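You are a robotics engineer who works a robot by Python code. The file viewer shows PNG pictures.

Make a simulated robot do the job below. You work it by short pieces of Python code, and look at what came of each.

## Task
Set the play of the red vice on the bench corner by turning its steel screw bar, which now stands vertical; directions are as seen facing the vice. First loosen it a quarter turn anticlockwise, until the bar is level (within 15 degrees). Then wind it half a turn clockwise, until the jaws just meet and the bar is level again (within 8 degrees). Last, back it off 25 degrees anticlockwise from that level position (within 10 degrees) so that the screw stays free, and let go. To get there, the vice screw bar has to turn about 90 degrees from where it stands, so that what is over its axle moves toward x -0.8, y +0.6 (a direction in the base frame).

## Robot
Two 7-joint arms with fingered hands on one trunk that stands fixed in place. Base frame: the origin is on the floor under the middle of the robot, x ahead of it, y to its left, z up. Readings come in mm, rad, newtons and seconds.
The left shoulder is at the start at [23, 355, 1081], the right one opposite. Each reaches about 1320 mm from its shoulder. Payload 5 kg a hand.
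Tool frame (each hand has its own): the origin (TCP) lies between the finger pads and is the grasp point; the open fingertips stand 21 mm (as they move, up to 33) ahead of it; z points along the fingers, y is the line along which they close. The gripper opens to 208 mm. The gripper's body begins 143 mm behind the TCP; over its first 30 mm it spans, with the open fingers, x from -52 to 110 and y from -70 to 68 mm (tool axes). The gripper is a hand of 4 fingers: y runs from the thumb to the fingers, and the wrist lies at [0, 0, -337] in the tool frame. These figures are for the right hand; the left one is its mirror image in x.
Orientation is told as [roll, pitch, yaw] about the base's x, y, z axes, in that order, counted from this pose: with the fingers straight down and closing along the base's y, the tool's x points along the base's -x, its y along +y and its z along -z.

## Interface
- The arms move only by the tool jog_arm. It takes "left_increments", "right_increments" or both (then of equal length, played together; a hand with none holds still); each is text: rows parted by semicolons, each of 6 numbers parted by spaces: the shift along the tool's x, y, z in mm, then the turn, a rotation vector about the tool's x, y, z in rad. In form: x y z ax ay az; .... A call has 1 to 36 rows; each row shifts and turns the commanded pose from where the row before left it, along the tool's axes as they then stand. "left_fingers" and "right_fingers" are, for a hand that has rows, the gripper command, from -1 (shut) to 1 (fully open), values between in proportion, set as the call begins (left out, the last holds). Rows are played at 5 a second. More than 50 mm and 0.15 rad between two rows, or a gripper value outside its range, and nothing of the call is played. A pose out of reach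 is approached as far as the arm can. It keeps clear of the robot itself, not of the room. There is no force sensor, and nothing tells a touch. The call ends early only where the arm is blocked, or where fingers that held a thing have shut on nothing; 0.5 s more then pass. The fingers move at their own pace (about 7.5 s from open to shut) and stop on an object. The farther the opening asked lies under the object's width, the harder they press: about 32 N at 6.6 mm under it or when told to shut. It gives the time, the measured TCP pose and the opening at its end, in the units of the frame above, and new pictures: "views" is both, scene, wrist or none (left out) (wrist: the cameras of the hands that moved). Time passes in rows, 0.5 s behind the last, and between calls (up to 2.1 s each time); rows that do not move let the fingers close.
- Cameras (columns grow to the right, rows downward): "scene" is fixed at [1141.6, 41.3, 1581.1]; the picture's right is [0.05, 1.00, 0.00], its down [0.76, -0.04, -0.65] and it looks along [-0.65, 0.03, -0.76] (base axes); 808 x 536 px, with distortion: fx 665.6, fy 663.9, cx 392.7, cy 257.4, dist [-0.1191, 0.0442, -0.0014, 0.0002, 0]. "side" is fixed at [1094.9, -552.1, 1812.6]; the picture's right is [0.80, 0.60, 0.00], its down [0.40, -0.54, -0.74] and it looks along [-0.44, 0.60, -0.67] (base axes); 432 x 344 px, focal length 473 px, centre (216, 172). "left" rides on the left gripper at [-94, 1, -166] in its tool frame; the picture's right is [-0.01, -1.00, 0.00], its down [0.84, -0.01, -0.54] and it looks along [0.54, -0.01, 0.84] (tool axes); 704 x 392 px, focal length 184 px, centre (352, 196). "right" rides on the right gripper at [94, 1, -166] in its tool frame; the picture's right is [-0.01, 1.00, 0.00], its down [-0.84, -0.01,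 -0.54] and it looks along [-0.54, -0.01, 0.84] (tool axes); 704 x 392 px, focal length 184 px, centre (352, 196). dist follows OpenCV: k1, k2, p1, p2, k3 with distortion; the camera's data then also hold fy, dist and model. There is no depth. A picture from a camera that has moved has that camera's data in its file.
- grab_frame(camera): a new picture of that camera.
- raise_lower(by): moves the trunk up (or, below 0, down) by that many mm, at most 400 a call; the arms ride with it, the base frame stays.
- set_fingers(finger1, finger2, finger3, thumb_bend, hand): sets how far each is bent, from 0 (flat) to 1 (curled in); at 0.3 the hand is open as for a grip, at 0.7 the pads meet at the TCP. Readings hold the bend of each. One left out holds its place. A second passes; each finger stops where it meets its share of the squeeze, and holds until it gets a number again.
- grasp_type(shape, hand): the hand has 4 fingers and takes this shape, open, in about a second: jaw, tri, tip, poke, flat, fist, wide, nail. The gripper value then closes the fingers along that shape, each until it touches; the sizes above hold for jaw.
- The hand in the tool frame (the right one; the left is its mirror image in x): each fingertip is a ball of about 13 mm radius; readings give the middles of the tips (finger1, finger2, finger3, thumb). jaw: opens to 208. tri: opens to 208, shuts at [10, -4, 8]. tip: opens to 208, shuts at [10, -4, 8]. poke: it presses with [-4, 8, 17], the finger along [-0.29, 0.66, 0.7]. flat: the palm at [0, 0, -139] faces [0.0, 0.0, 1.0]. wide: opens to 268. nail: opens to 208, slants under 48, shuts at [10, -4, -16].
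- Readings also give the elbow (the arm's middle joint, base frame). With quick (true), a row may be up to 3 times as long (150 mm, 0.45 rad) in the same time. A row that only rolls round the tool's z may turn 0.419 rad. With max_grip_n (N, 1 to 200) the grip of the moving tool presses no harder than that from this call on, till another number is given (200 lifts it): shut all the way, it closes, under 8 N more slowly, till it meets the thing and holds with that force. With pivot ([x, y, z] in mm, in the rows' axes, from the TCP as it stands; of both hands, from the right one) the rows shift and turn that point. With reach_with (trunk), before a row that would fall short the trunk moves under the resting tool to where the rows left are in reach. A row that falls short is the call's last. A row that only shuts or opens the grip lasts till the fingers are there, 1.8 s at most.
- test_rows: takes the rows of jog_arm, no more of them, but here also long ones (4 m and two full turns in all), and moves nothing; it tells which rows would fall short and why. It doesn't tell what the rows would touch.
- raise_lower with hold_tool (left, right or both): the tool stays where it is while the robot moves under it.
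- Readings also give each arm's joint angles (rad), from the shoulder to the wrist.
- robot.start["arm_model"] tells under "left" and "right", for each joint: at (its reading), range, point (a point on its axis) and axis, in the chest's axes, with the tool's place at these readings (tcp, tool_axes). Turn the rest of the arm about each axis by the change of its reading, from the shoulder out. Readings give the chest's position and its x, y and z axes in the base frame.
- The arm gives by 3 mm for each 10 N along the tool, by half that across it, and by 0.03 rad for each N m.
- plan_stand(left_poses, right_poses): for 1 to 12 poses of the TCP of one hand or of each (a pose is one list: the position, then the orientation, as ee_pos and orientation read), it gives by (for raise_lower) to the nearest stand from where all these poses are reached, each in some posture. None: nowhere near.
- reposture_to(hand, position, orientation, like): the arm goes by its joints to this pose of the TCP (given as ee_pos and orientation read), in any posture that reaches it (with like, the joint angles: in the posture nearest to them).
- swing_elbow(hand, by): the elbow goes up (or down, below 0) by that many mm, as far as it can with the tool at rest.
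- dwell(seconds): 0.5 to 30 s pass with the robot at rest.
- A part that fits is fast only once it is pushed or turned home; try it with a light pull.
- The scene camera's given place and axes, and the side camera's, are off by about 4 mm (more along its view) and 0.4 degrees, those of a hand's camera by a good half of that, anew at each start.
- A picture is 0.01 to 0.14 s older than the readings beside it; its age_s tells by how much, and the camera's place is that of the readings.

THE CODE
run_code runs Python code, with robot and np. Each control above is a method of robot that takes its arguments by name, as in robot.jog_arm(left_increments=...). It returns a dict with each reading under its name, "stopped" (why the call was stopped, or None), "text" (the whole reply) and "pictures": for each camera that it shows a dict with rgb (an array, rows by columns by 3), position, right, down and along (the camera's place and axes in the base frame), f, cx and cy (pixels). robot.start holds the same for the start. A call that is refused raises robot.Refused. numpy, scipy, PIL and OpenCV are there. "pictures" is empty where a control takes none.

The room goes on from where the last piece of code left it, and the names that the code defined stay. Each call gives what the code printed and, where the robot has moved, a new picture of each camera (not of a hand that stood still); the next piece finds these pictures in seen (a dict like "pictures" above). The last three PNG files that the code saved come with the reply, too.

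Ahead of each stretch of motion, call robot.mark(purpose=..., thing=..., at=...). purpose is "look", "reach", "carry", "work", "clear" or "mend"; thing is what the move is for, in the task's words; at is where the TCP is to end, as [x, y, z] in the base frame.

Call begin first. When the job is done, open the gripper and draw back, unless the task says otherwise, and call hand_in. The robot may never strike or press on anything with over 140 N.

Request:
begin()

```text
The code runs in /workdir/runs/start0.
time: 0.0
left_ee_pos: [474.3, 317.8, 1104.0]
left_orientation: [-0.001, -0.001, 0.124]
left_width: 207.7
left_shape: jaw
left_bend: [0.3, 0.3, 0.3, 0.3]
left_fingertips: [[-28.6, 116.9, 8.0], [29.2, 117.3, 8.0], [29.2, -116.7, 8.1], [-29.2, -116.9, 8.1]]
left_joint angles: [-0.248, 2.447, 0.757, 2.035, -0.682, 1.452, -0.578]
left_elbow: [152.0, 661.7, 1469.8]
right_ee_pos: [548.3, -158.3, 1079.8]
right_orientation: [-0.001, 0.002, 0.122]
right_width: 208.0
right_shape: jaw
right_bend: [0.3, 0.3, 0.3, 0.3]
right_fingertips: [[28.9, 116.5, 8.4], [-28.8, 116.2, 8.9], [-28.7, -116.3, 8.8], [28.1, -117.4, 8.0]]
right_joint angles: [2.217, 0.562, -1.655, 1.836, -0.984, 1.679, 2.731]
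right_elbow: [385.4, -597.4, 1348.3]
trunk travel left (down, up): [-459.0, 162.0]
chest position: [2.8, -0.7, 1081.5]
chest axes: [[0.9999, 0.0, -0.0105], [0.0, 1.0, 0.0], [0.0105, 0.0, 0.9999]]
at 0 s; pictures: scene, right, left, side
```

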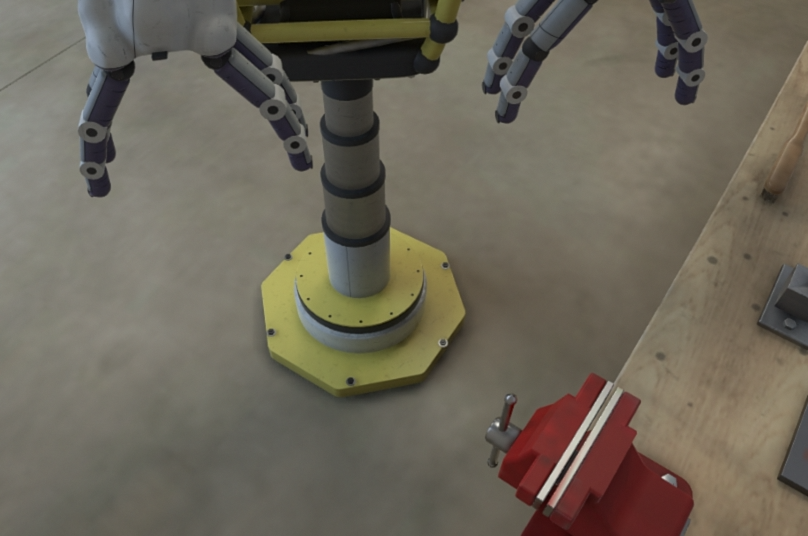

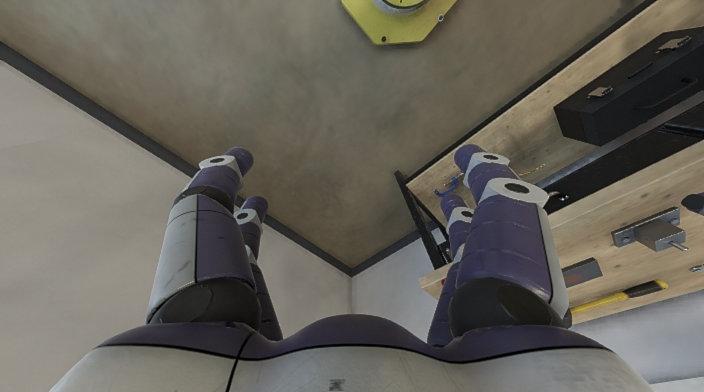

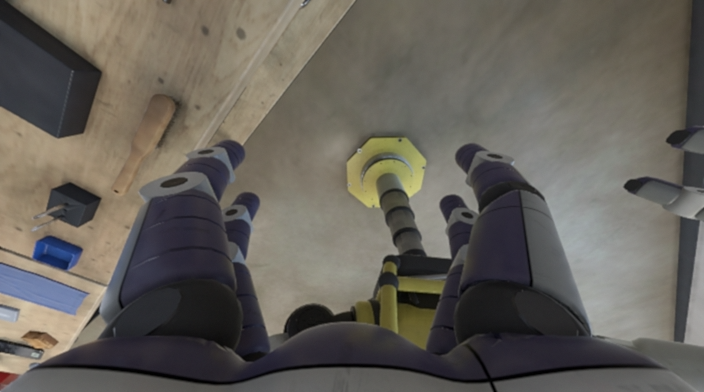

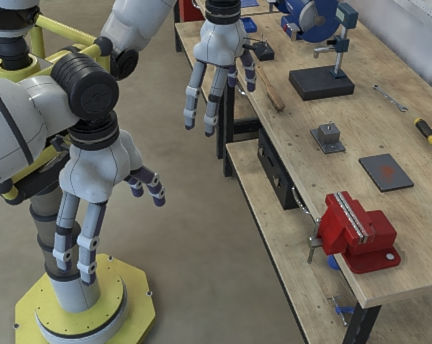

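```python
from PIL import Image
import cv2
S=robot.start
print(S.keys())
for k,p in S['pictures'].items():
    print(k,{a:(b if a!='rgb' else b.shape) for a,b in p.items()})
print(S['arm_model'])
def crop(rgb,box,s,name):
    im=Image.fromarray(rgb).crop(box); im=im.resize((im.width*s,im.height*s),Image.BICUBIC); im.save(name)
def avg(cam,n=8):
    L=[robot.grab_frame(camera=cam) for i in range(n)]
    return L
r=robot.grab_frame(camera='scene'); print(r.keys())
crop(S['pictures']['scene']['rgb'],(460,360,720,536),4,'a.png')
crop(S['pictures']['side']['rgb'],(290,175,420,295),8,'b.png')
```

```text
dict_keys(['stopped', 'text', 'time', 'left_ee_pos', 'left_orientation', 'left_width', 'left_shape', 'left_bend', 'left_fingertips', 'left_joint angles', 'left_elbow', 'right_ee_pos', 'right_orientation', 'right_width', 'right_shape', 'right_bend', 'right_fingertips', 'right_joint angles', 'right_elbow', 'trunk travel left (down, up)', 'chest position', 'chest axes', 'pictures', 'arm_model'])
scene {'position': array([1141.6,   41.3, 1581.1]), 'right': array([0.047 , 0.9989, 0.    ]), 'down': array([ 0.7602, -0.0358, -0.6486]), 'along': array([-0.6479,  0.0305, -0.7611]), 'f': 665.6, 'cx': 392.7, 'cy': 257.4, 'fy': 663.9, 'dist': array([-0.1191,  0.0442, -0.0014,  0.0002,  0.    ]), 'model': 'radial', 'age_s': 0.018, 'rgb': (536, 808, 3)}
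right {'position': array([ 454.5, -168.6, 1248. ]), 'right': array([-1.077e-01,  9.942e-01, -1.000e-04]), 'down': array([0.8382, 0.0909, 0.5377]), 'along': array([ 0.5346,  0.0578, -0.8432]), 'f': 183.9, 'cx': 352.0, 'cy': 196.0, 'age_s': 0.03, 'rgb': (392, 704, 3)}
left {'position': array([ 568.6,  330.1, 1269.6]), 'right': array([ 1.369e-01, -9.906e-01,  4.000e-04]), 'down': array([-0.8346, -0.1152,  0.5387]), 'along': array([-0.5336, -0.0741, -0.8425]), 'f': 183.9, 'cx': 352.0, 'cy': 196.0, 'age_s': 0.032, 'rgb': (392, 704, 3)}
side {'position': array([1094.9, -552.1, 1812.6]), 'right': array([0.8028, 0.5963, 0.    ]), 'down': array([ 0.399 , -0.5371, -0.7432]), 'along': array([-0.4432,  0.5966, -0.6691]), 'f': 472.6, 'cx': 216.0, 'cy': 172.0, 'age_s': 0.019, 'rgb': (344, 432, 3)}
{'left': {'at': [-0.24836, 2.44643, 0.7573, 2.03523, -0.68242, 1.45124, -0.57788], 'range': [[-1.15192, 2.96706], [-0.40143, 2.56563], [-2.56563, 2.56563], [0.03491, 2.51327], [-2.86234, 2.86234], [-2.00713, 2.00713], [-3.00197, 3.00197]], 'point': [[20.0, 268.6, 0.0], [20.0, 355.3, 0.0], [48.9, 453.2, 113.8], [146.5, 662.1, 388.5], [262.9, 560.4, 400.6], [468.2, 317.8, 364.8], [468.9, 317.8, 309.8]], 'axis': [[0.0, -1.0, 0.0], [0.9693, 0.0, -0.2459], [-0.1888, -0.6405, -0.7444], [0.5513, 0.5581, -0.6201], [-0.642, 0.7585, 0.1119], [0.7639, 0.6453, 0.0085], [-0.0113, 0.0001, 0.9999]], 'slides': [False, False, False, False, False, False, False], 'tcp': [472.0, 317.8, 27.6], 'tool_axes': [[-0.9923, -0.1232, -0.0112], [-0.1232, 0.9924, -0.0015], [0.0113, -0.0001, -0.9999]]}, 'right': {'at': [2.21727, 0.56252, -1.6544, 1.83626, -0.98419, 1.67901, 2.73179], 'range': [[-1.15192, 2.96706], [-0.40143, 2.56563], [-2.56563, 2.56563], [0.03491, 2.51327], [-2.86234, 2.86234], [-2.00713, 2.00713], [-3.00197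, 3.00197]], 'point': [[20.0, -268.6, 0.0], [20.0, -355.3, 0.0], [123.3, -436.8, 77.9], [381.8, -595.8, 269.1], [452.9, -463.2, 306.5], [542.7, -158.2, 342.0], [543.3, -158.2, 287.0]], 'axis': [[0.0, -1.0, 0.0], [0.6023, 0.0, -0.7982], [0.6753, -0.5333, 0.5095], [-0.5647, 0.0706, 0.8223], [0.2807, 0.9533, 0.111], [-0.9589, 0.2835, -0.0098], [0.0102, 0.0001, -0.9999]], 'slides': [False, False, False, False, False, False, False], 'tcp': [546.1, -158.2, 4.9], 'tool_axes': [[-0.9925, -0.122, -0.0102], [-0.122, 0.9925, -0.0011], [0.0102, 0.0001, -0.9999]]}}
dict_keys(['stopped', 'text', 'taken', 'pictures'])
at 0 s; pictures: a.png, b.png
```

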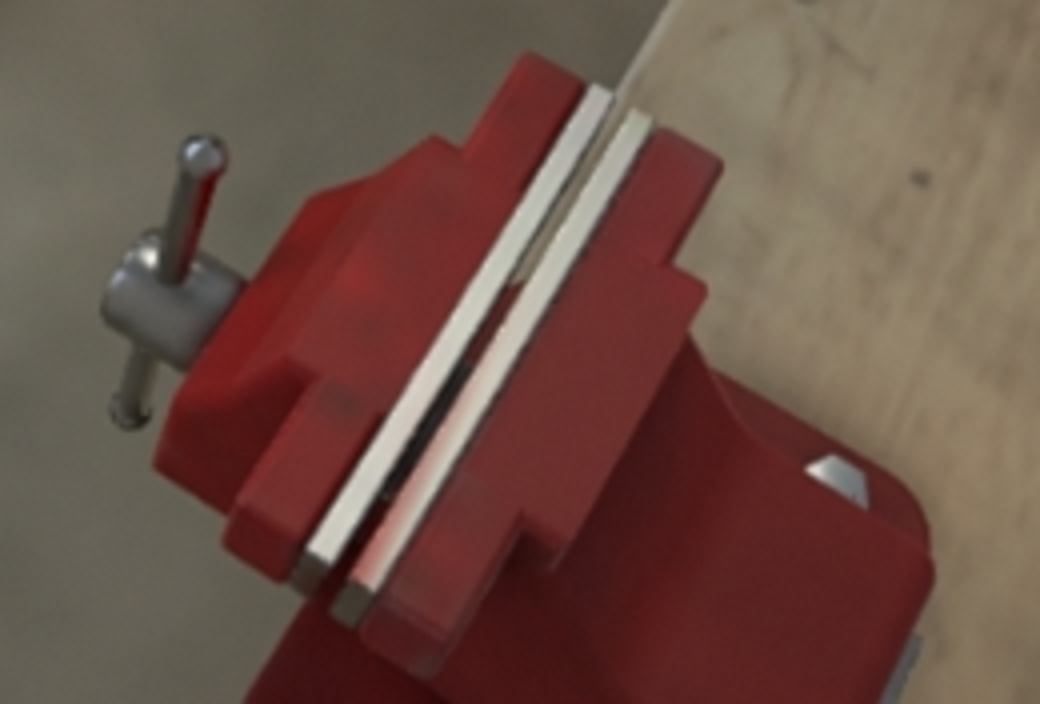

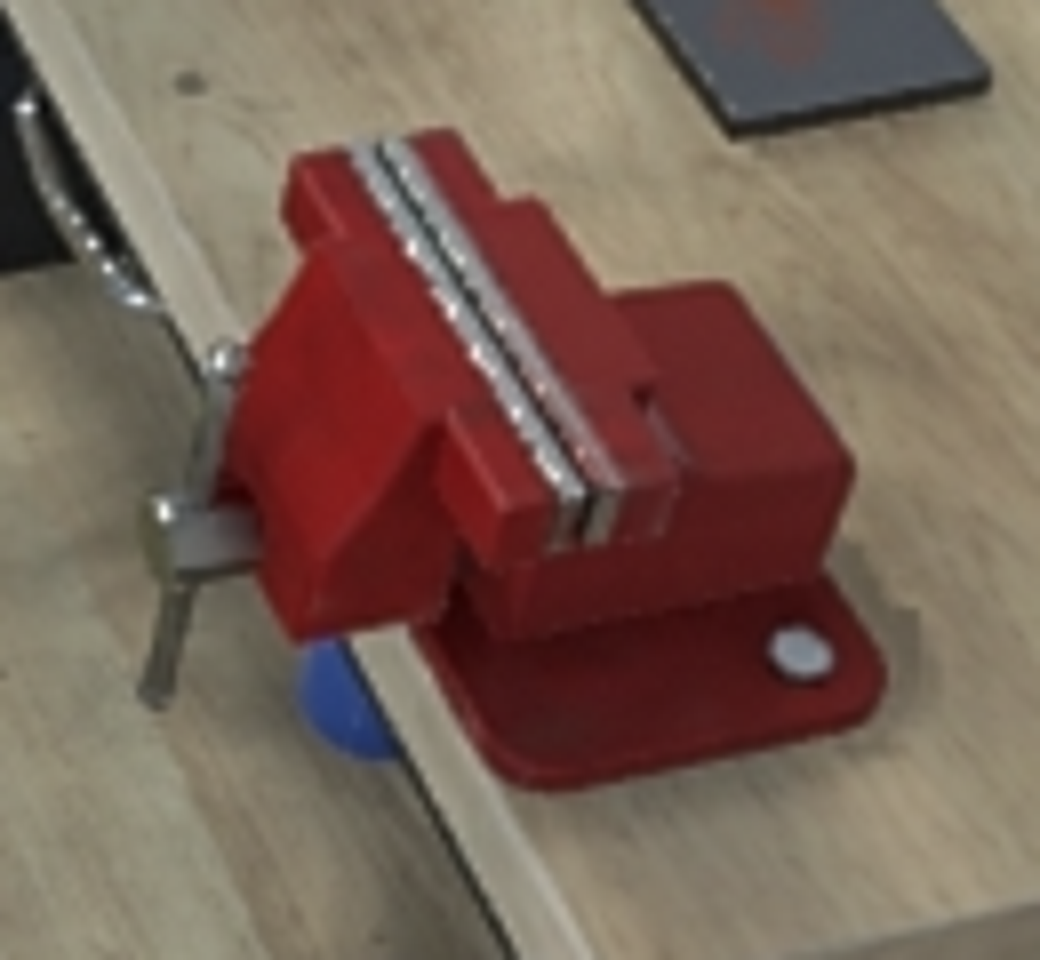

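```python
def grab(cam,n=6):
    L=[robot.grab_frame(camera=cam)['pictures'][cam] for i in range(n)]
    p=dict(L[-1]); p['rgb']=np.mean([l['rgb'].astype(float) for l in L],0).round().astype(np.uint8); return p
sc=grab('scene'); sd=grab('side')
def ray(p,u,v):
    fx=p['f']; fy=p.get('fy',fx)
    if 'dist' in p:
        K=np.array([[fx,0,p['cx']],[0,fy,p['cy']],[0,0,1]])
        x,y=cv2.undistortPointsIter(np.array([[[u,v]]],float),K,np.array(p['dist']),None,None,(3,100,1e-9))[0,0]
    else: x,y=(u-p['cx'])/fx,(v-p['cy'])/fy
    d=x*np.array(p['right'])+y*np.array(p['down'])+np.array(p['along']); return np.array(p['position'],float),d/np.linalg.norm(d)
def proj(p,X):
    X=np.atleast_2d(X)-p['position']; c=np.stack([X@p['right'],X@p['down'],X@p['along']],1)
    fx=p['f']; fy=p.get('fy',fx);K=np.array([[fx,0,p['cx']],[0,fy,p['cy']],[0,0,1]])
    return cv2.projectPoints(c,np.zeros(3),np.zeros(3),K,np.array(p.get('dist',np.zeros(5)),float))[0][:,0]
def tri(*rays):
    A=np.zeros((3,3));b=np.zeros(3)
    for o,d in rays:
        M=np.eye(3)-np.outer(d,d);A+=M;b+=M@o
    X=np.linalg.solve(A,b); return X,[round(np.linalg.norm(np.cross(X-o,d)),1) for o,d in rays]
crop(sc['rgb'],(470,385,540,475),12,'a.png')
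crop(sd['rgb'],(298,210,338,270),16,'b.png')
A=lambda x,y:(460+x/4-.5,360+y/4-.5); B=lambda x,y:(290+x/8-.5,175+y/8-.5)
for n,a,b in [('top',(204,157),(224,362)),('bot',(130,410),(156,693)),('hub',(168,300),(190,540)),('jawfar',(602,88),(362,146)),('jawnear',(320,556),(572,495)),('j2far',(642,112),(397,141)),('j2near',(363,587),(612,487))]:
    print(n,tri(ray(sc,*A(*a)),ray(sd,*B(*b))))
```

```text
top (array([ 846.06493073,  166.47247738, 1016.88280851]), [np.float64(2.5), np.float64(2.5)])
bot (array([845.87358864, 166.87317717, 865.28771666]), [np.float64(3.3), np.float64(3.3)])
hub (array([846.11116243, 168.14693011, 937.6759729 ]), [np.float64(3.0), np.float64(3.0)])
jawfar (array([ 839.63654459,  262.54350995, 1025.17560721]), [np.float64(4.1), np.float64(4.1)])
jawnear (array([ 945.67020033,  176.17289872, 1020.05103122]), [np.float64(2.7), np.float64(2.7)])
j2far (array([ 847.04855899,  270.41460318, 1025.53392626]), [np.float64(4.2), np.float64(4.2)])
j2near (array([ 953.57123909,  183.82742267, 1021.63573743]), [np.float64(2.6), np.float64(2.6)])
at 0 s; pictures: a.png, b.png
```

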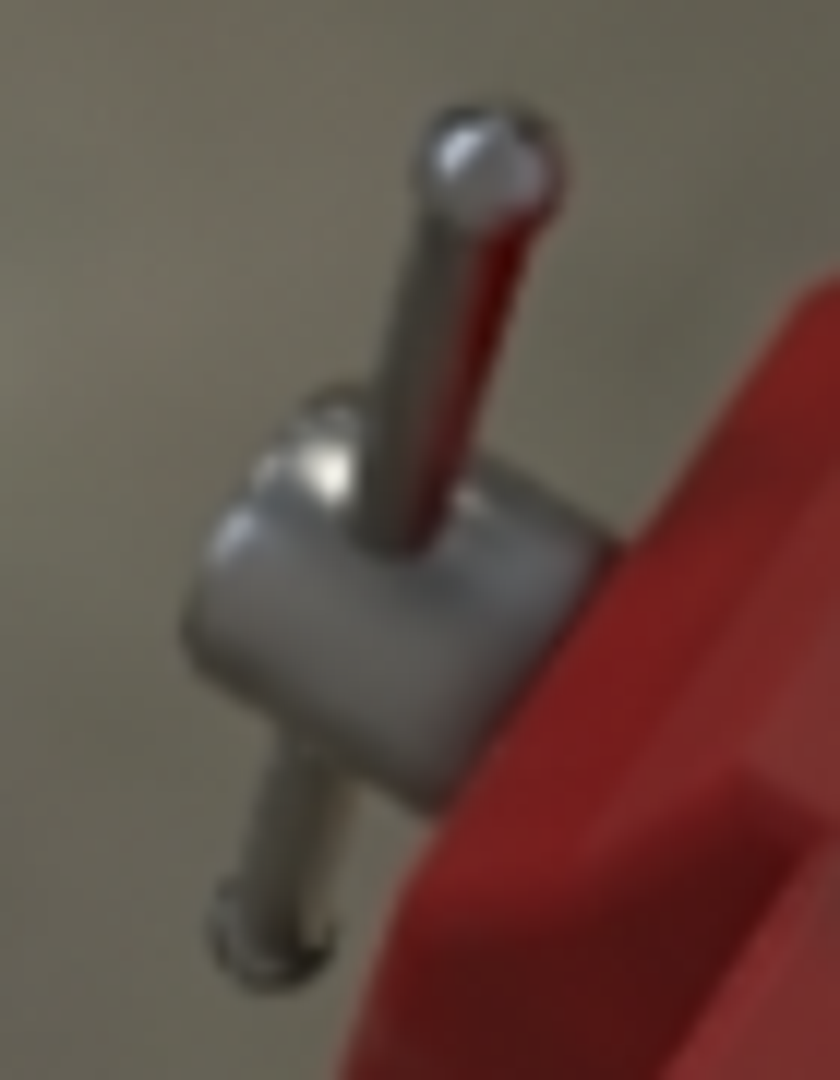

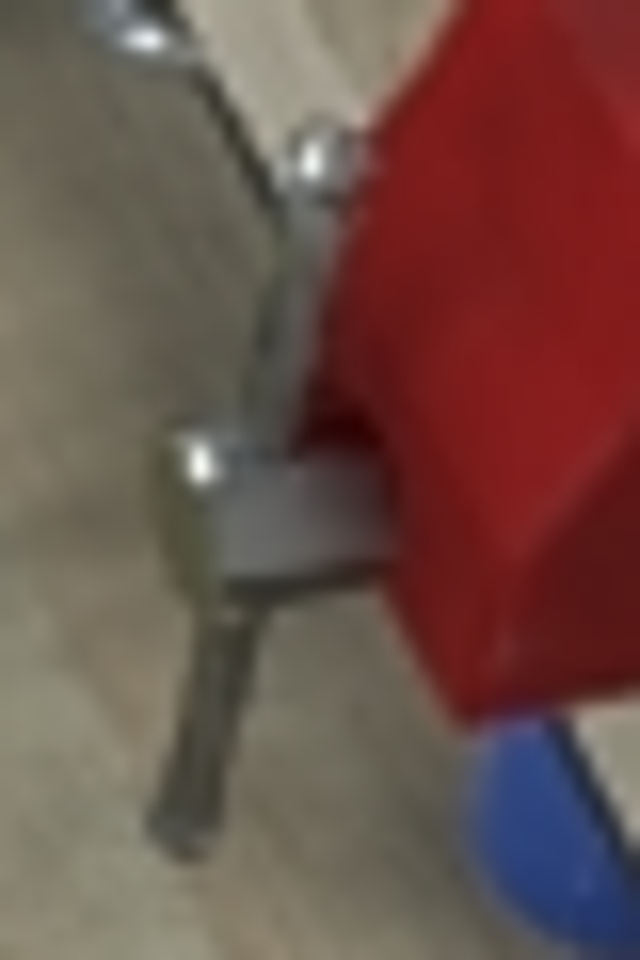

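```python
from scipy.spatial.transform import Rotation as Rot, Slerp
from scipy.optimize import least_squares
np.set_printoptions(precision=3,suppress=True,linewidth=160)
def onz(p,u,v,z):
    o,d=ray(p,u,v); return o+d*(z-o[2])/d[2]
for p,pts,z in [(sc,[A(602,88),A(320,556)],1023),(sc,[A(642,112),A(363,587)],1023),(sd,[B(362,146),B(572,495)],1023),(sc,[(807,38),(614.5,381)],890),(sd,[(362.5,309),(236,82)],860)]:
    a,b=[onz(p,*q,z) for q in pts]; d=b-a; print(a,b,np.degrees(np.arctan2(d[1],d[0])),np.linalg.norm(d))
R0=np.diag([-1.,1,-1])
def Rof(o): return Rot.from_euler('xyz',o).as_matrix()@R0
def oof(R): return Rot.from_matrix(R@R0.T).as_euler('xyz')
M=S['arm_model']['right']
Cp=np.array(S['chest position']);Ca=np.array(S['chest axes']).T
def fk(q,elb=False):
    R=np.eye(3);t=np.zeros(3);E=None
    for i in range(7):
        ax=np.array(M['axis'][i]);ax/=np.linalg.norm(ax);pt=np.array(M['point'][i])
        if i==3:E=Cp+Ca@(R@pt+t)
        Ri=Rot.from_rotvec(ax*(q[i]-M['at'][i])).as_matrix()
        t=t+R@(pt-Ri@pt);R=R@Ri
    P=Cp+Ca@(R@np.array(M['tcp'])+t);RR=Ca@R@np.array(M['tool_axes']).T
    return (P,RR,E) if elb else (P,RR)
q0=np.array(S['right_joint angles']);print(fk(q0),Rof(S['right_orientation']))
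def ikstep(q,P,R):
    q=q.copy()
    for it in range(30):
        p,r=fk(q);e=np.r_[(P-p)/1000,Rot.from_matrix(R@r.T).as_rotvec()]
        if np.linalg.norm(e)<1e-5:break
        J=np.zeros((6,7))
        for i in range(7):
            d=q.copy();d[i]+=1e-5;p2,r2=fk(d);J[:,i]=np.r_[(p2-p)/1000,Rot.from_matrix(r2@r.T).as_rotvec()]/1e-5
        q+=np.linalg.pinv(J)@e
    return q
H=np.array([846,166.7,941.]);yaw=np.radians(50.8);a=np.array([np.cos(yaw),np.sin(yaw),0])
P0=np.array(S['right_ee_pos']);Rs=Rof(S['right_orientation'])
for sgn in(1,-1):
    x=np.array([0,0,sgn*1.]);Rg=np.stack([x,np.cross(a,x),a],1)
    print(sgn,oof(Rg),np.degrees(Rot.from_matrix(Rs.T@Rg).as_rotvec()))
    sl=Slerp([0,1],Rot.from_matrix([Rs,Rg]));q=q0.copy()
    for t in np.linspace(0,1,21):
        q=ikstep(q,P0+(H-80*a-P0)*t,sl(t).as_matrix())
        if round(t*20)%4==0:print(q,fk(q,1)[2])
```

```text
[ 833.961  265.519 1023.   ] [ 943.968  176.3   1023.   ] -39.0431902187672 141.63847126383683
[ 841.1    273.655 1023.   ] [ 951.336  184.308 1023.   ] -39.025113718856886 141.8975190940351
[ 842.894  261.264 1023.   ] [ 948.795  171.958 1023.   ] -40.140699117280846 138.52961122695362
[  4.971 941.601 890.   ] [760.322 324.602 890.   ] -39.243257930966415 975.3168485944066
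[1010.169  121.793  860.   ] [218.783 755.399 860.   ] 141.31822035409238 1013.778971272155
(array([ 548.912, -158.814, 1080.28 ]), array([[-0.992, -0.123, -0.001],
       [-0.123,  0.992, -0.   ],
       [ 0.001, -0.   , -1.   ]])) [[-0.993 -0.122 -0.002]
 [-0.122  0.993 -0.001]
 [ 0.002 -0.001 -1.   ]]
solution.py:74: UserWarning: Gimbal lock detected. Setting third angle to zero since it is not possible to uniquely determine all angles.
1 [2.255 1.571 0.   ] [-101.746   40.873  101.502]
[ 2.217  0.561 -1.655  1.837 -0.983  1.679  2.733] [ 387.792 -595.77  1346.668]
[ 2.078  0.63  -1.657  1.737 -0.873  1.437  2.927] [ 405.448 -626.578 1285.014]
[ 1.926  0.718 -1.654  1.749 -0.794  1.093  3.127] [ 408.053 -663.473 1216.115]
[ 1.77   0.78  -1.672  1.839 -0.761  0.633  3.338] [ 405.048 -688.025 1150.464]
[ 1.688  0.741 -1.798  1.937 -0.756  0.038  3.585] [ 421.988 -673.181 1115.692]
[ 1.603  0.555 -1.889  1.955 -0.56  -0.593  3.68 ] [ 474.663 -594.643 1079.358]
-1 [ 0.887 -1.571  0.   ] [-34.274 -85.319 -34.257]
[ 2.217  0.561 -1.655  1.837 -0.983  1.679  2.733] [ 387.792 -595.77  1346.668]
[ 2.176  0.607 -1.635  1.986 -1.246  1.41   2.72 ] [ 388.505 -616.108 1325.706]
[ 2.099  0.649 -1.665  2.129 -1.61   1.133  2.775] [ 396.774 -634.647 1290.182]
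[ 1.948  0.669 -1.717  2.209 -2.138  0.902  2.914] [ 419.217 -643.201 1227.94 ]
[ 1.663  0.66  -1.687  2.163 -2.769  0.733  3.038] [ 447.051 -639.252 1111.551]
[ 1.272  0.589 -1.495  1.955 -3.405  0.469  3.13 ] [ 446.818 -608.489  948.652]
at 0 s; pictures: none, as the robot has not moved
```

```python
def rows_from(poses,P,R):
    out=[]
    for p,r in poses:
        out.append(np.r_[R.T@(p-P),Rot.from_matrix(R.T@r).as_rotvec()]);P,R=p,r
    return out
def txt(rows): return '; '.join(' '.join(f'{v:.3f}' for v in r[:3])+' '+' '.join(f'{v:.5f}' for v in r[3:]) for r in rows)
x=np.array([0,0,-1.]);Rg=np.stack([x,np.cross(a,x),a],1)
sl=Slerp([0,1],Rot.from_matrix([Rs,Rg]))
poses=[(P0+(H-100*a-P0)*t,sl(t).as_matrix()) for t in np.linspace(0,1,17)[1:]]
rows=rows_from(poses,P0,Rs)+[np.r_[0,0,100,0,0,0],np.r_[0,0,0,0,0,-1.65],np.r_[0,0,0,0,0,1.65],np.r_[0,0,0,0,0,1.65]]
print(robot.test_rows(right_increments=txt(rows)))
# joint-space way
for qs in ([1.6,0.55,-1.89,1.955,-0.56,-0.59,0.54],[1.9,0.55,-2.0,1.955,-0.3,-0.59,0.54],[1.3,0.55,-1.5,1.955,-0.3,-0.5,0.]):
    q1=ikstep(np.array(qs),H-130*a,Rg);print('q1',q1,fk(q1,1)[2],'qgrasp',ikstep(q1,H,Rg))
    for t in np.linspace(0,1,7):
        p,r,e=fk(q0+(q1-q0)*t,1);print('  ',p,r[:,2],r[:,0])
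```

```text
{'stopped': None, 'text': 'every row is in reach\nright fingertips at the last pose, as now bent (base frame): [[837.0, 186.0, 1060.0], [882.0, 150.0, 1056.0], [868.0, 161.0, 824.0], [822.0, 197.0, 828.0]]', 'every row is in reach': '', 'right fingertips at the last pose, as now bent (base frame)': [[837.0, 186.0, 1060.0], [882.0, 150.0, 1056.0], [868.0, 161.0, 824.0], [822.0, 197.0, 828.0]], 'pictures': {}}
q1 [ 1.609  0.646 -1.906  2.06  -0.577 -0.609  0.525] [ 451.035 -634.838 1080.845] qgrasp [ 1.59   0.414 -1.862  1.771 -0.547 -0.549  0.565]
   [ 548.912 -158.814 1080.28 ] [-0.001 -0.    -1.   ] [-0.992 -0.123  0.001]
   [ 552.173  -49.278 1020.929] [-0.077  0.337 -0.938] [-0.898 -0.432 -0.081]
   [560.632  45.253 996.326] [-0.103  0.632 -0.768] [-0.767 -0.542 -0.343]
   [587.836 111.535 993.642] [-0.039  0.846 -0.531] [-0.631 -0.433 -0.644]
   [637.528 139.619 994.314] [ 0.126  0.949 -0.289] [-0.462 -0.202 -0.864]
   [701.913 124.281 980.414] [ 0.367  0.925 -0.1  ] [-0.236 -0.011 -0.972]
   [763.836  65.957 941.   ] [ 0.632  0.775 -0.   ] [ 0.  0. -1.]
q1 [ 1.654  0.632 -1.96   2.06  -0.604 -0.632  0.585] [ 454.119 -629.499 1098.577] qgrasp [ 1.628  0.402 -1.911  1.771 -0.571 -0.57   0.629]
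   [ 548.912 -158.814 1080.28 ] [-0.001 -0.    -1.   ] [-0.992 -0.123  0.001]
   [ 554.686  -49.963 1020.159] [-0.069  0.332 -0.941] [-0.903 -0.421 -0.083]
   [565.204  43.962 993.547] [-0.088  0.624 -0.776] [-0.776 -0.531 -0.339]
   [593.06  110.034 988.621] [-0.022  0.837 -0.547] [-0.641 -0.431 -0.635]
   [641.746 138.376 988.248] [ 0.14   0.941 -0.308] [-0.471 -0.21  -0.857]
   [704.014 123.623 975.804] [ 0.374  0.92  -0.114] [-0.243 -0.021 -0.97 ]
   [763.836  65.957 941.   ] [ 0.632  0.775 -0.   ] [ 0.  0. -1.]
q1 [ 1.269  0.683 -1.509  2.06  -0.291 -0.483  0.015] [ 421.84  -649.025  954.64 ] qgrasp [ 1.306  0.444 -1.509  1.771 -0.27  -0.434  0.017]
   [ 548.912 -158.814 1080.28 ] [-0.001 -0.    -1.   ] [-0.992 -0.123  0.001]
   [ 527.425  -37.515 1027.681] [-0.154  0.376 -0.914] [-0.85  -0.521 -0.071]
   [ 516.936   64.033 1023.44 ] [-0.237  0.694 -0.68 ] [-0.678 -0.62  -0.396]
   [ 540.784  130.51  1043.373] [-0.182  0.909 -0.376] [-0.546 -0.411 -0.73 ]
   [ 603.393  153.056 1053.617] [ 0.023  0.994 -0.106] [-0.391 -0.089 -0.916]
   [ 688.183  129.942 1024.172] [0.326 0.945 0.034] [-0.175  0.096 -0.98 ]
   [763.836  65.957 941.   ] [ 0.632  0.775 -0.   ] [ 0.  0. -1.]
at 0 s; pictures: scene, side
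```

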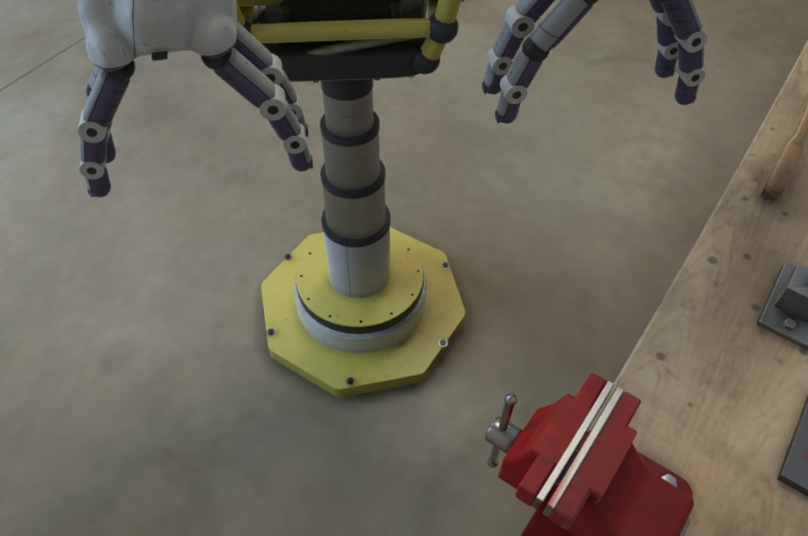

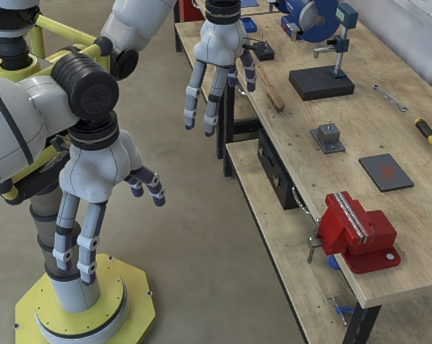

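```python
def probe(poses,d):
    base=rows_from(poses,P0,Rs)+[np.r_[0,0,d,0,0,0]]
    for s in(-1,1):
        r=robot.test_rows(right_increments=txt(base+[np.r_[0,0,0,0,0,s*0.4]]*(36-len(base))))
        print(len(base),s,r['text'][:600])
probe(poses,100)
q1=ikstep(np.array([1.6,0.55,-1.89,1.955,-0.56,-0.59,0.54]),H-100*a,Rg)
poses2=[(P0+(H-100*a-P0)*t,fk(q0+(q1-q0)*t)[1]) for t in np.linspace(0,1,19)[1:]]
q=q0.copy()
for p,r in poses2:
    q=ikstep(q,p,r);print(q)
probe(poses2,100)
```

```text
17 -1 right hand would fall short: row 31, 32, 33, 34, 35, 36 (row 31: joint 5, 7 at its end (1 is at the shoulder); short by 0.0 mm and 0.332 rad; another posture of the arm reaches the last pose; with reach_with the robot looks for a place from which the rows are in reach)
right fingertips at the last pose, as now bent (base frame): [[852.0, 175.0, 823.0], [808.0, 210.0, 837.0], [853.0, 173.0, 1062.0], [896.0, 137.0, 1048.0]]
17 1 right hand would fall short: row 23, 24, 25, 26, 27, 28, 29, 30 (row 23: the arm would meet the robot's body; short by 0.0 mm and 0.349 rad; another posture of the arm reaches the last pose; with reach_with the robot looks for a place from which the rows are in reach)
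right fingertips at the last pose, as now bent (base frame): [[808.0, 210.0, 1047.0], [851.0, 174.0, 1062.0], [897.0, 138.0, 837.0], [853.0, 172.0, 822.0]]
[ 2.151  0.598 -1.614  1.82  -0.98   1.62   2.587]
[ 2.082  0.632 -1.573  1.805 -0.973  1.558  2.444]
[ 2.012  0.663 -1.534  1.793 -0.964  1.492  2.304]
[ 1.939  0.691 -1.495  1.784 -0.954  1.421  2.169]
[ 1.864  0.716 -1.458  1.779 -0.943  1.344  2.038]
[ 1.788  0.739 -1.421  1.778 -0.934  1.261  1.911]
[ 1.71   0.758 -1.384  1.783 -0.926  1.173  1.79 ]
[ 1.632  0.774 -1.349  1.792 -0.923  1.078  1.674]
[ 1.553  0.786 -1.316  1.807 -0.926  0.975  1.566]
[ 1.477  0.793 -1.287  1.826 -0.938  0.866  1.468]
[ 1.404  0.796 -1.263  1.85  -0.963  0.748  1.382]
[ 1.34   0.793 -1.25   1.876 -1.007  0.621  1.316]
[ 1.293  0.787 -1.258  1.904 -1.079  0.481  1.282]
[ 1.285  0.78  -1.313  1.932 -1.201  0.319  1.309]
[ 1.552  0.768 -1.705  1.957 -1.51  -0.034  1.651]
[ 3.742 -2.28  -2.636  1.979  6.791 -1.794 -8.891]
[ 3.661 -2.222 -2.68   1.993  6.761 -1.649 -9.013]
[ 3.576 -2.159 -2.733  1.998  6.724 -1.494 -9.142]
19 -1 right hand would fall short: row 33, 34, 35, 36 (row 33: joint 5, 7 at its end (1 is at the shoulder); short by 0.0 mm and 0.332 rad; another posture of the arm reaches the last pose; with reach_with the robot looks for a place from which the rows are in reach)
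right fingertips at the last pose, as now bent (base frame): [[785.0, 229.0, 860.0], [763.0, 247.0, 910.0], [919.0, 119.0, 1025.0], [941.0, 100.0, 975.0]]
19 1 right hand would fall short: row 33, 34, 35, 36 (row 33: the arm would meet the robot's body; short by 0.0 mm and 0.419 rad; another posture of the arm reaches the last pose; with reach_with the robot looks for a place from which the rows are in reach)
right fingertips at the last pose, as now bent (base frame): [[763.0, 247.0, 975.0], [785.0, 229.0, 1025.0], [942.0, 101.0, 910.0], [919.0, 118.0, 860.0]]
at 0 s; pictures: scene, side
```

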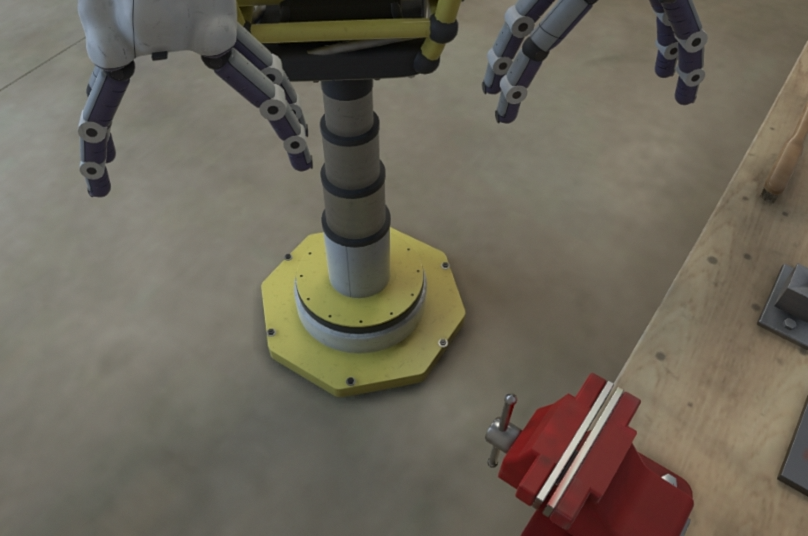

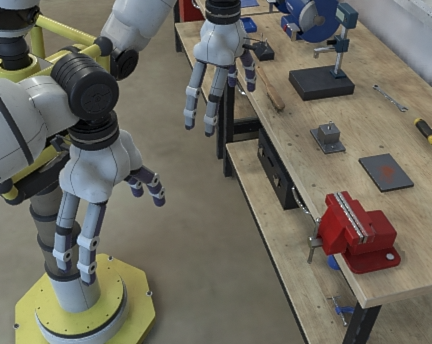

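```python
Pp=H-70*a
q1=ikstep(np.array([1.6,0.55,-1.89,1.955,-0.56,-0.59,0.54]),Pp,Rg)
u=np.linspace(0,1,26)[1:];ts=0.5*u+0.5*(3*u**2-2*u**3)
poses3=[(P0+(Pp-P0)*t,fk(q0+(q1-q0)*t)[1]) for t in ts]; poses3[-1]=(Pp,Rg)
rows=rows_from(poses3,P0,Rs)
print(max(np.linalg.norm(r[3:]) for r in rows),max(np.linalg.norm(r[:3]) for r in rows))
ok=True
for s in(-1,1):
    t_=robot.test_rows(right_increments=txt(rows+[np.r_[0,0,70,0,0,0]]+[np.r_[0,0,0,0,0,s*0.4]]*10))['text'];print(t_[:200]);ok&=t_.startswith('every row')
if ok:
    robot.mark(purpose='reach',thing='vice screw bar',at=[round(float(v),1) for v in H])
    r=robot.jog_arm(right_increments=txt(rows),right_fingers=-0.42,views='both');print(r['text'])
    Pc,Rc=Pp.copy(),Rg.copy()
```

```text
0.11887941540056605 19.79243558332985
every row is in reach
right fingertips at the last pose, as now bent (base frame): [[894.0, 140.0, 1049.0], [928.0, 112.0, 1011.0], [811.0, 209.0, 836.0], [776.0, 236.0, 873.0]]
every row is in reach
right fingertips at the last pose, as now bent (base frame): [[928.0, 113.0, 874.0], [894.0, 141.0, 836.0], [777.0, 236.0, 1011.0], [809.0, 208.0, 1050.0]]
time: 5.9
left_ee_pos: [474.2, 318.0, 1104.0]
left_orientation: [-0.001, -0.001, 0.124]
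left_width: 207.7
left_shape: jaw
left_bend: [0.3, 0.3, 0.3, 0.3]
left_fingertips: [[-28.6, 116.9, 8.0], [29.2, 117.3, 8.0], [29.2, -116.7, 8.1], [-29.2, -116.9, 8.1]]
left_joint angles: [-0.248, 2.447, 0.757, 2.035, -0.682, 1.452, -0.578]
left_elbow: [152.0, 661.7, 1469.8]
right_ee_pos: [801.7, 113.1, 943.2]
right_orientation: [-3.124, -1.566, -2.27]
right_width: 59.7
right_shape: jaw
right_bend: [0.58, 0.58, 0.58, 0.59]
right_fingertips: [[28.6, 42.1, 8.9], [-29.4, 43.6, 8.2], [-28.9, -43.1, 9.1], [29.0, -43.0, 8.6]]
right_joint angles: [0.782, 0.394, -0.89, 1.929, -2.705, 0.504, 2.004]
right_elbow: [375.4, -523.1, 752.0]
right joints allow a turn about the tool's z of: [1.92, -5.236]
trunk travel left (down, up): [-459.0, 162.0]
chest position: [2.8, -0.5, 1081.4]
chest axes: [[0.9999, -0.0001, -0.0105], [0.0001, 1.0, -0.0001], [0.0105, 0.0001, 0.9999]]
at 6 s; pictures: scene, right, side
```

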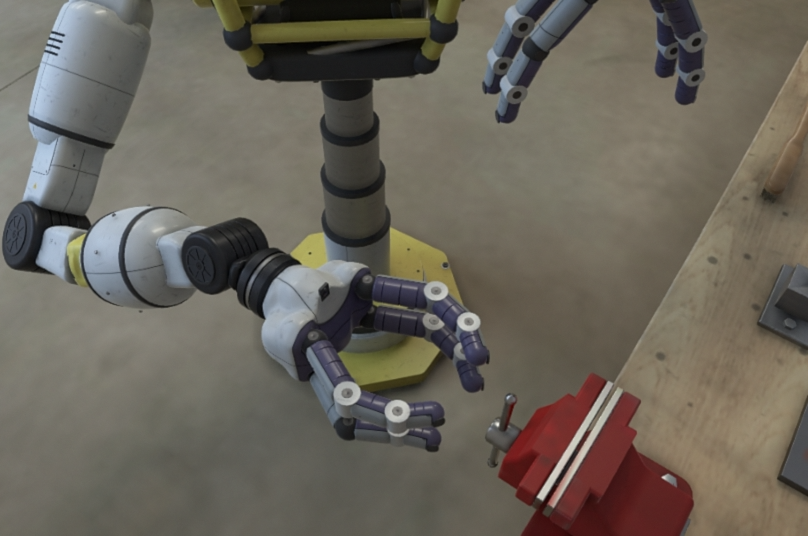

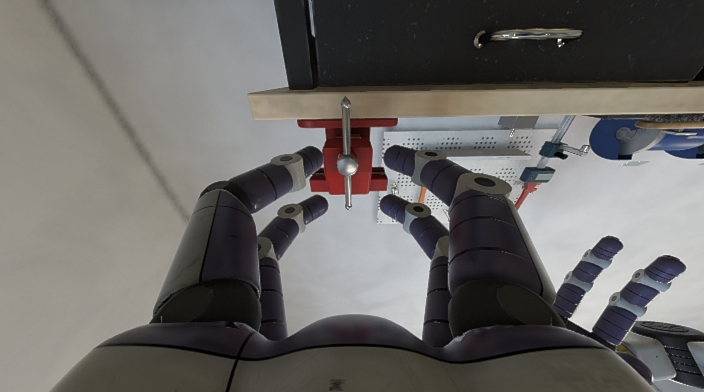

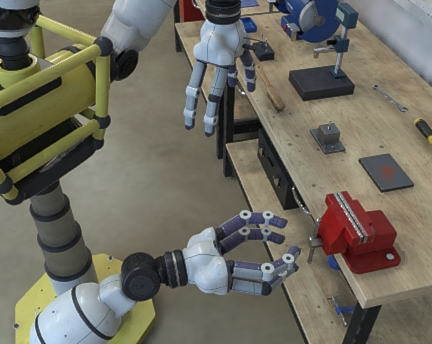

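```python
last=r
sc1=grab('scene');sd1=grab('side');w1=grab('right')
Pm=np.array(r['right_ee_pos']);Rm=Rof(r['right_orientation']);print(Rm,Rot.from_matrix(Rg.T@Rm).as_rotvec())
tips=Pm+np.array(r['right_fingertips'])@Rm.T
from PIL import ImageDraw
def overlay(p,box,s,name,balls):
    im=Image.fromarray(p['rgb']).crop(box); im=im.resize((im.width*s,im.height*s),Image.BICUBIC);d=ImageDraw.Draw(im)
    for X,rad,col in balls:
        v=X-p['position'];v/=np.linalg.norm(v);e1=np.cross(v,[0.1,0.2,1]);e1/=np.linalg.norm(e1);e2=np.cross(v,e1)
        th=np.linspace(0,2*np.pi,30);uv=proj(p,X+rad*(np.outer(np.cos(th),e1)+np.outer(np.sin(th),e2)))
        d.line([tuple((q+.5-box[:2])*s) for q in uv],fill=col,width=1)
    im.save(name)
balls=[(t,13,'lime') for t in tips]+[(H+[0,0,75.8],6.5,'yellow'),(H-[0,0,75.8],6.5,'yellow'),(H,14,'yellow')]
overlay(sc1,(400,320,560,480),6,'a.png',balls);overlay(sd1,(245,195,345,285),10,'b.png',balls);overlay(w1,(285,85,425,230),7,'c.png',balls)
print({k:v for k,v in w1.items() if k!='rgb'})
```

```text
[[ 0.003 -0.777  0.63 ]
 [ 0.004  0.63   0.777]
 [-1.    -0.     0.005]] [-0.003 -0.005 -0.   ]
{'position': array([696.6, -15.2, 848.7]), 'right': array([-0.777,  0.629,  0.014]), 'down': array([-0.332, -0.429,  0.84 ]), 'along': array([0.534, 0.648, 0.543]), 'f': 183.9, 'cx': 352.0, 'cy': 196.0, 'age_s': 0.051}
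at 6 s; pictures: a.png, b.png, c.png
```

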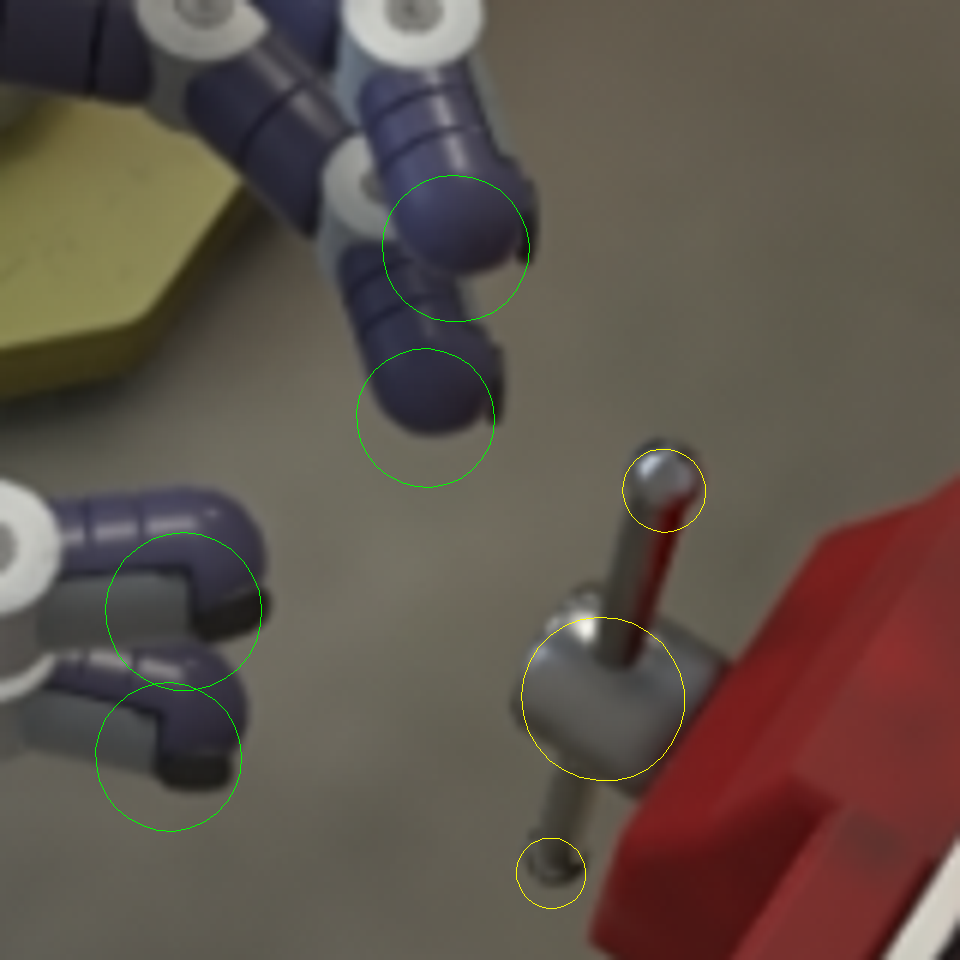

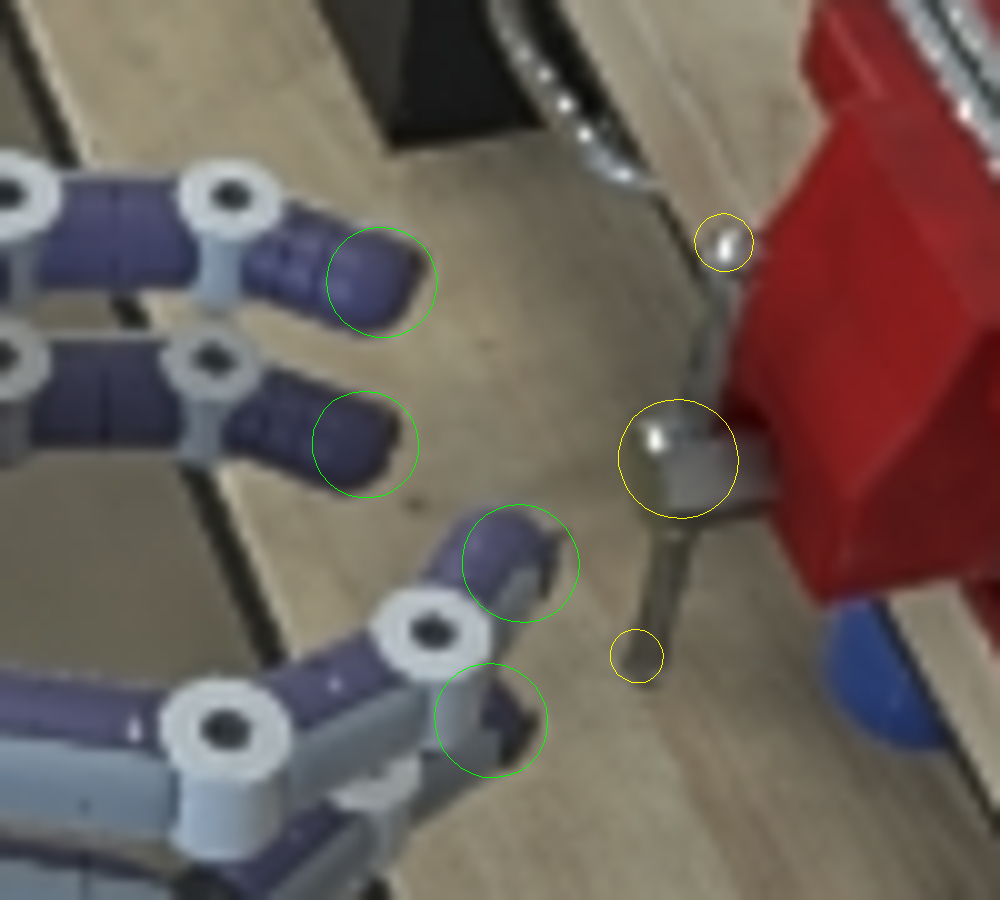

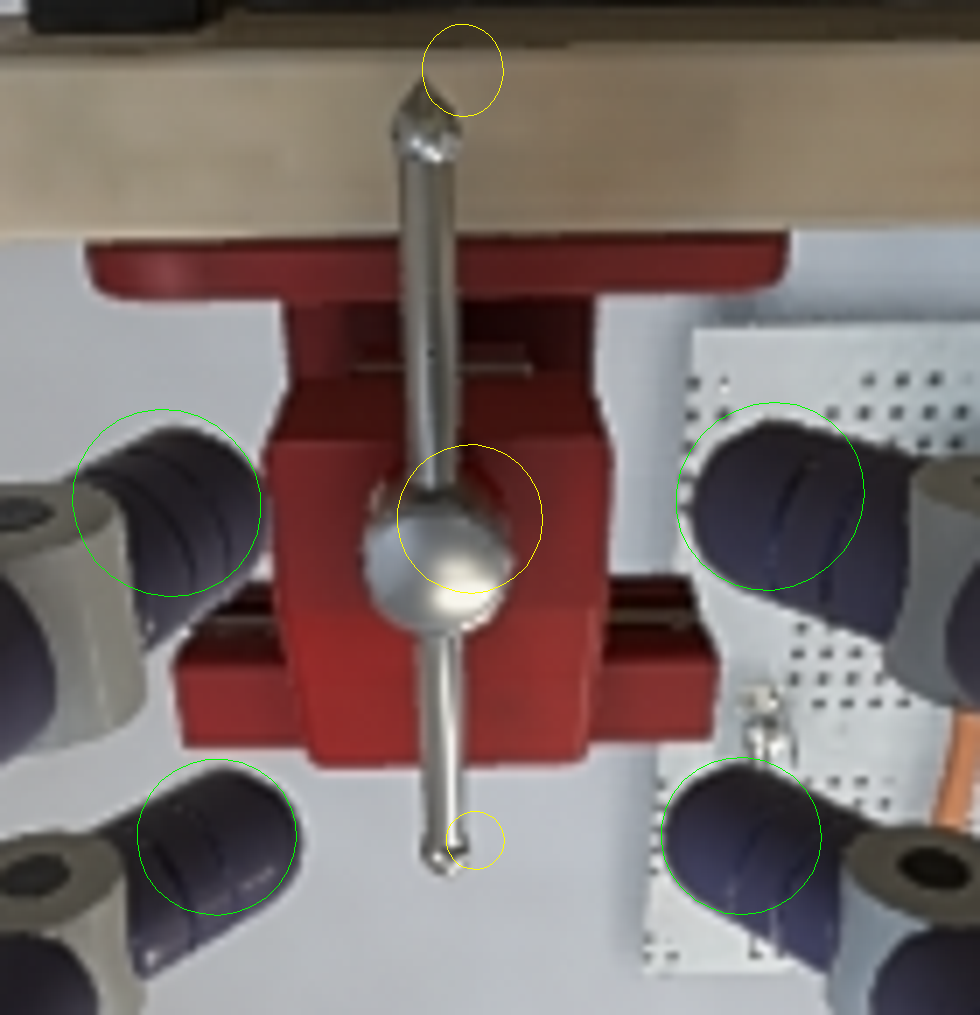

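```python
crop(sc1['rgb'],(325,270,525,470),5,'a.png');crop(sd1['rgb'],(230,200,330,300),10,'b.png');crop(w1['rgb'],(190,130,520,260),4,'c.png')
```

```text
at 6 s; pictures: a.png, b.png, c.png
```

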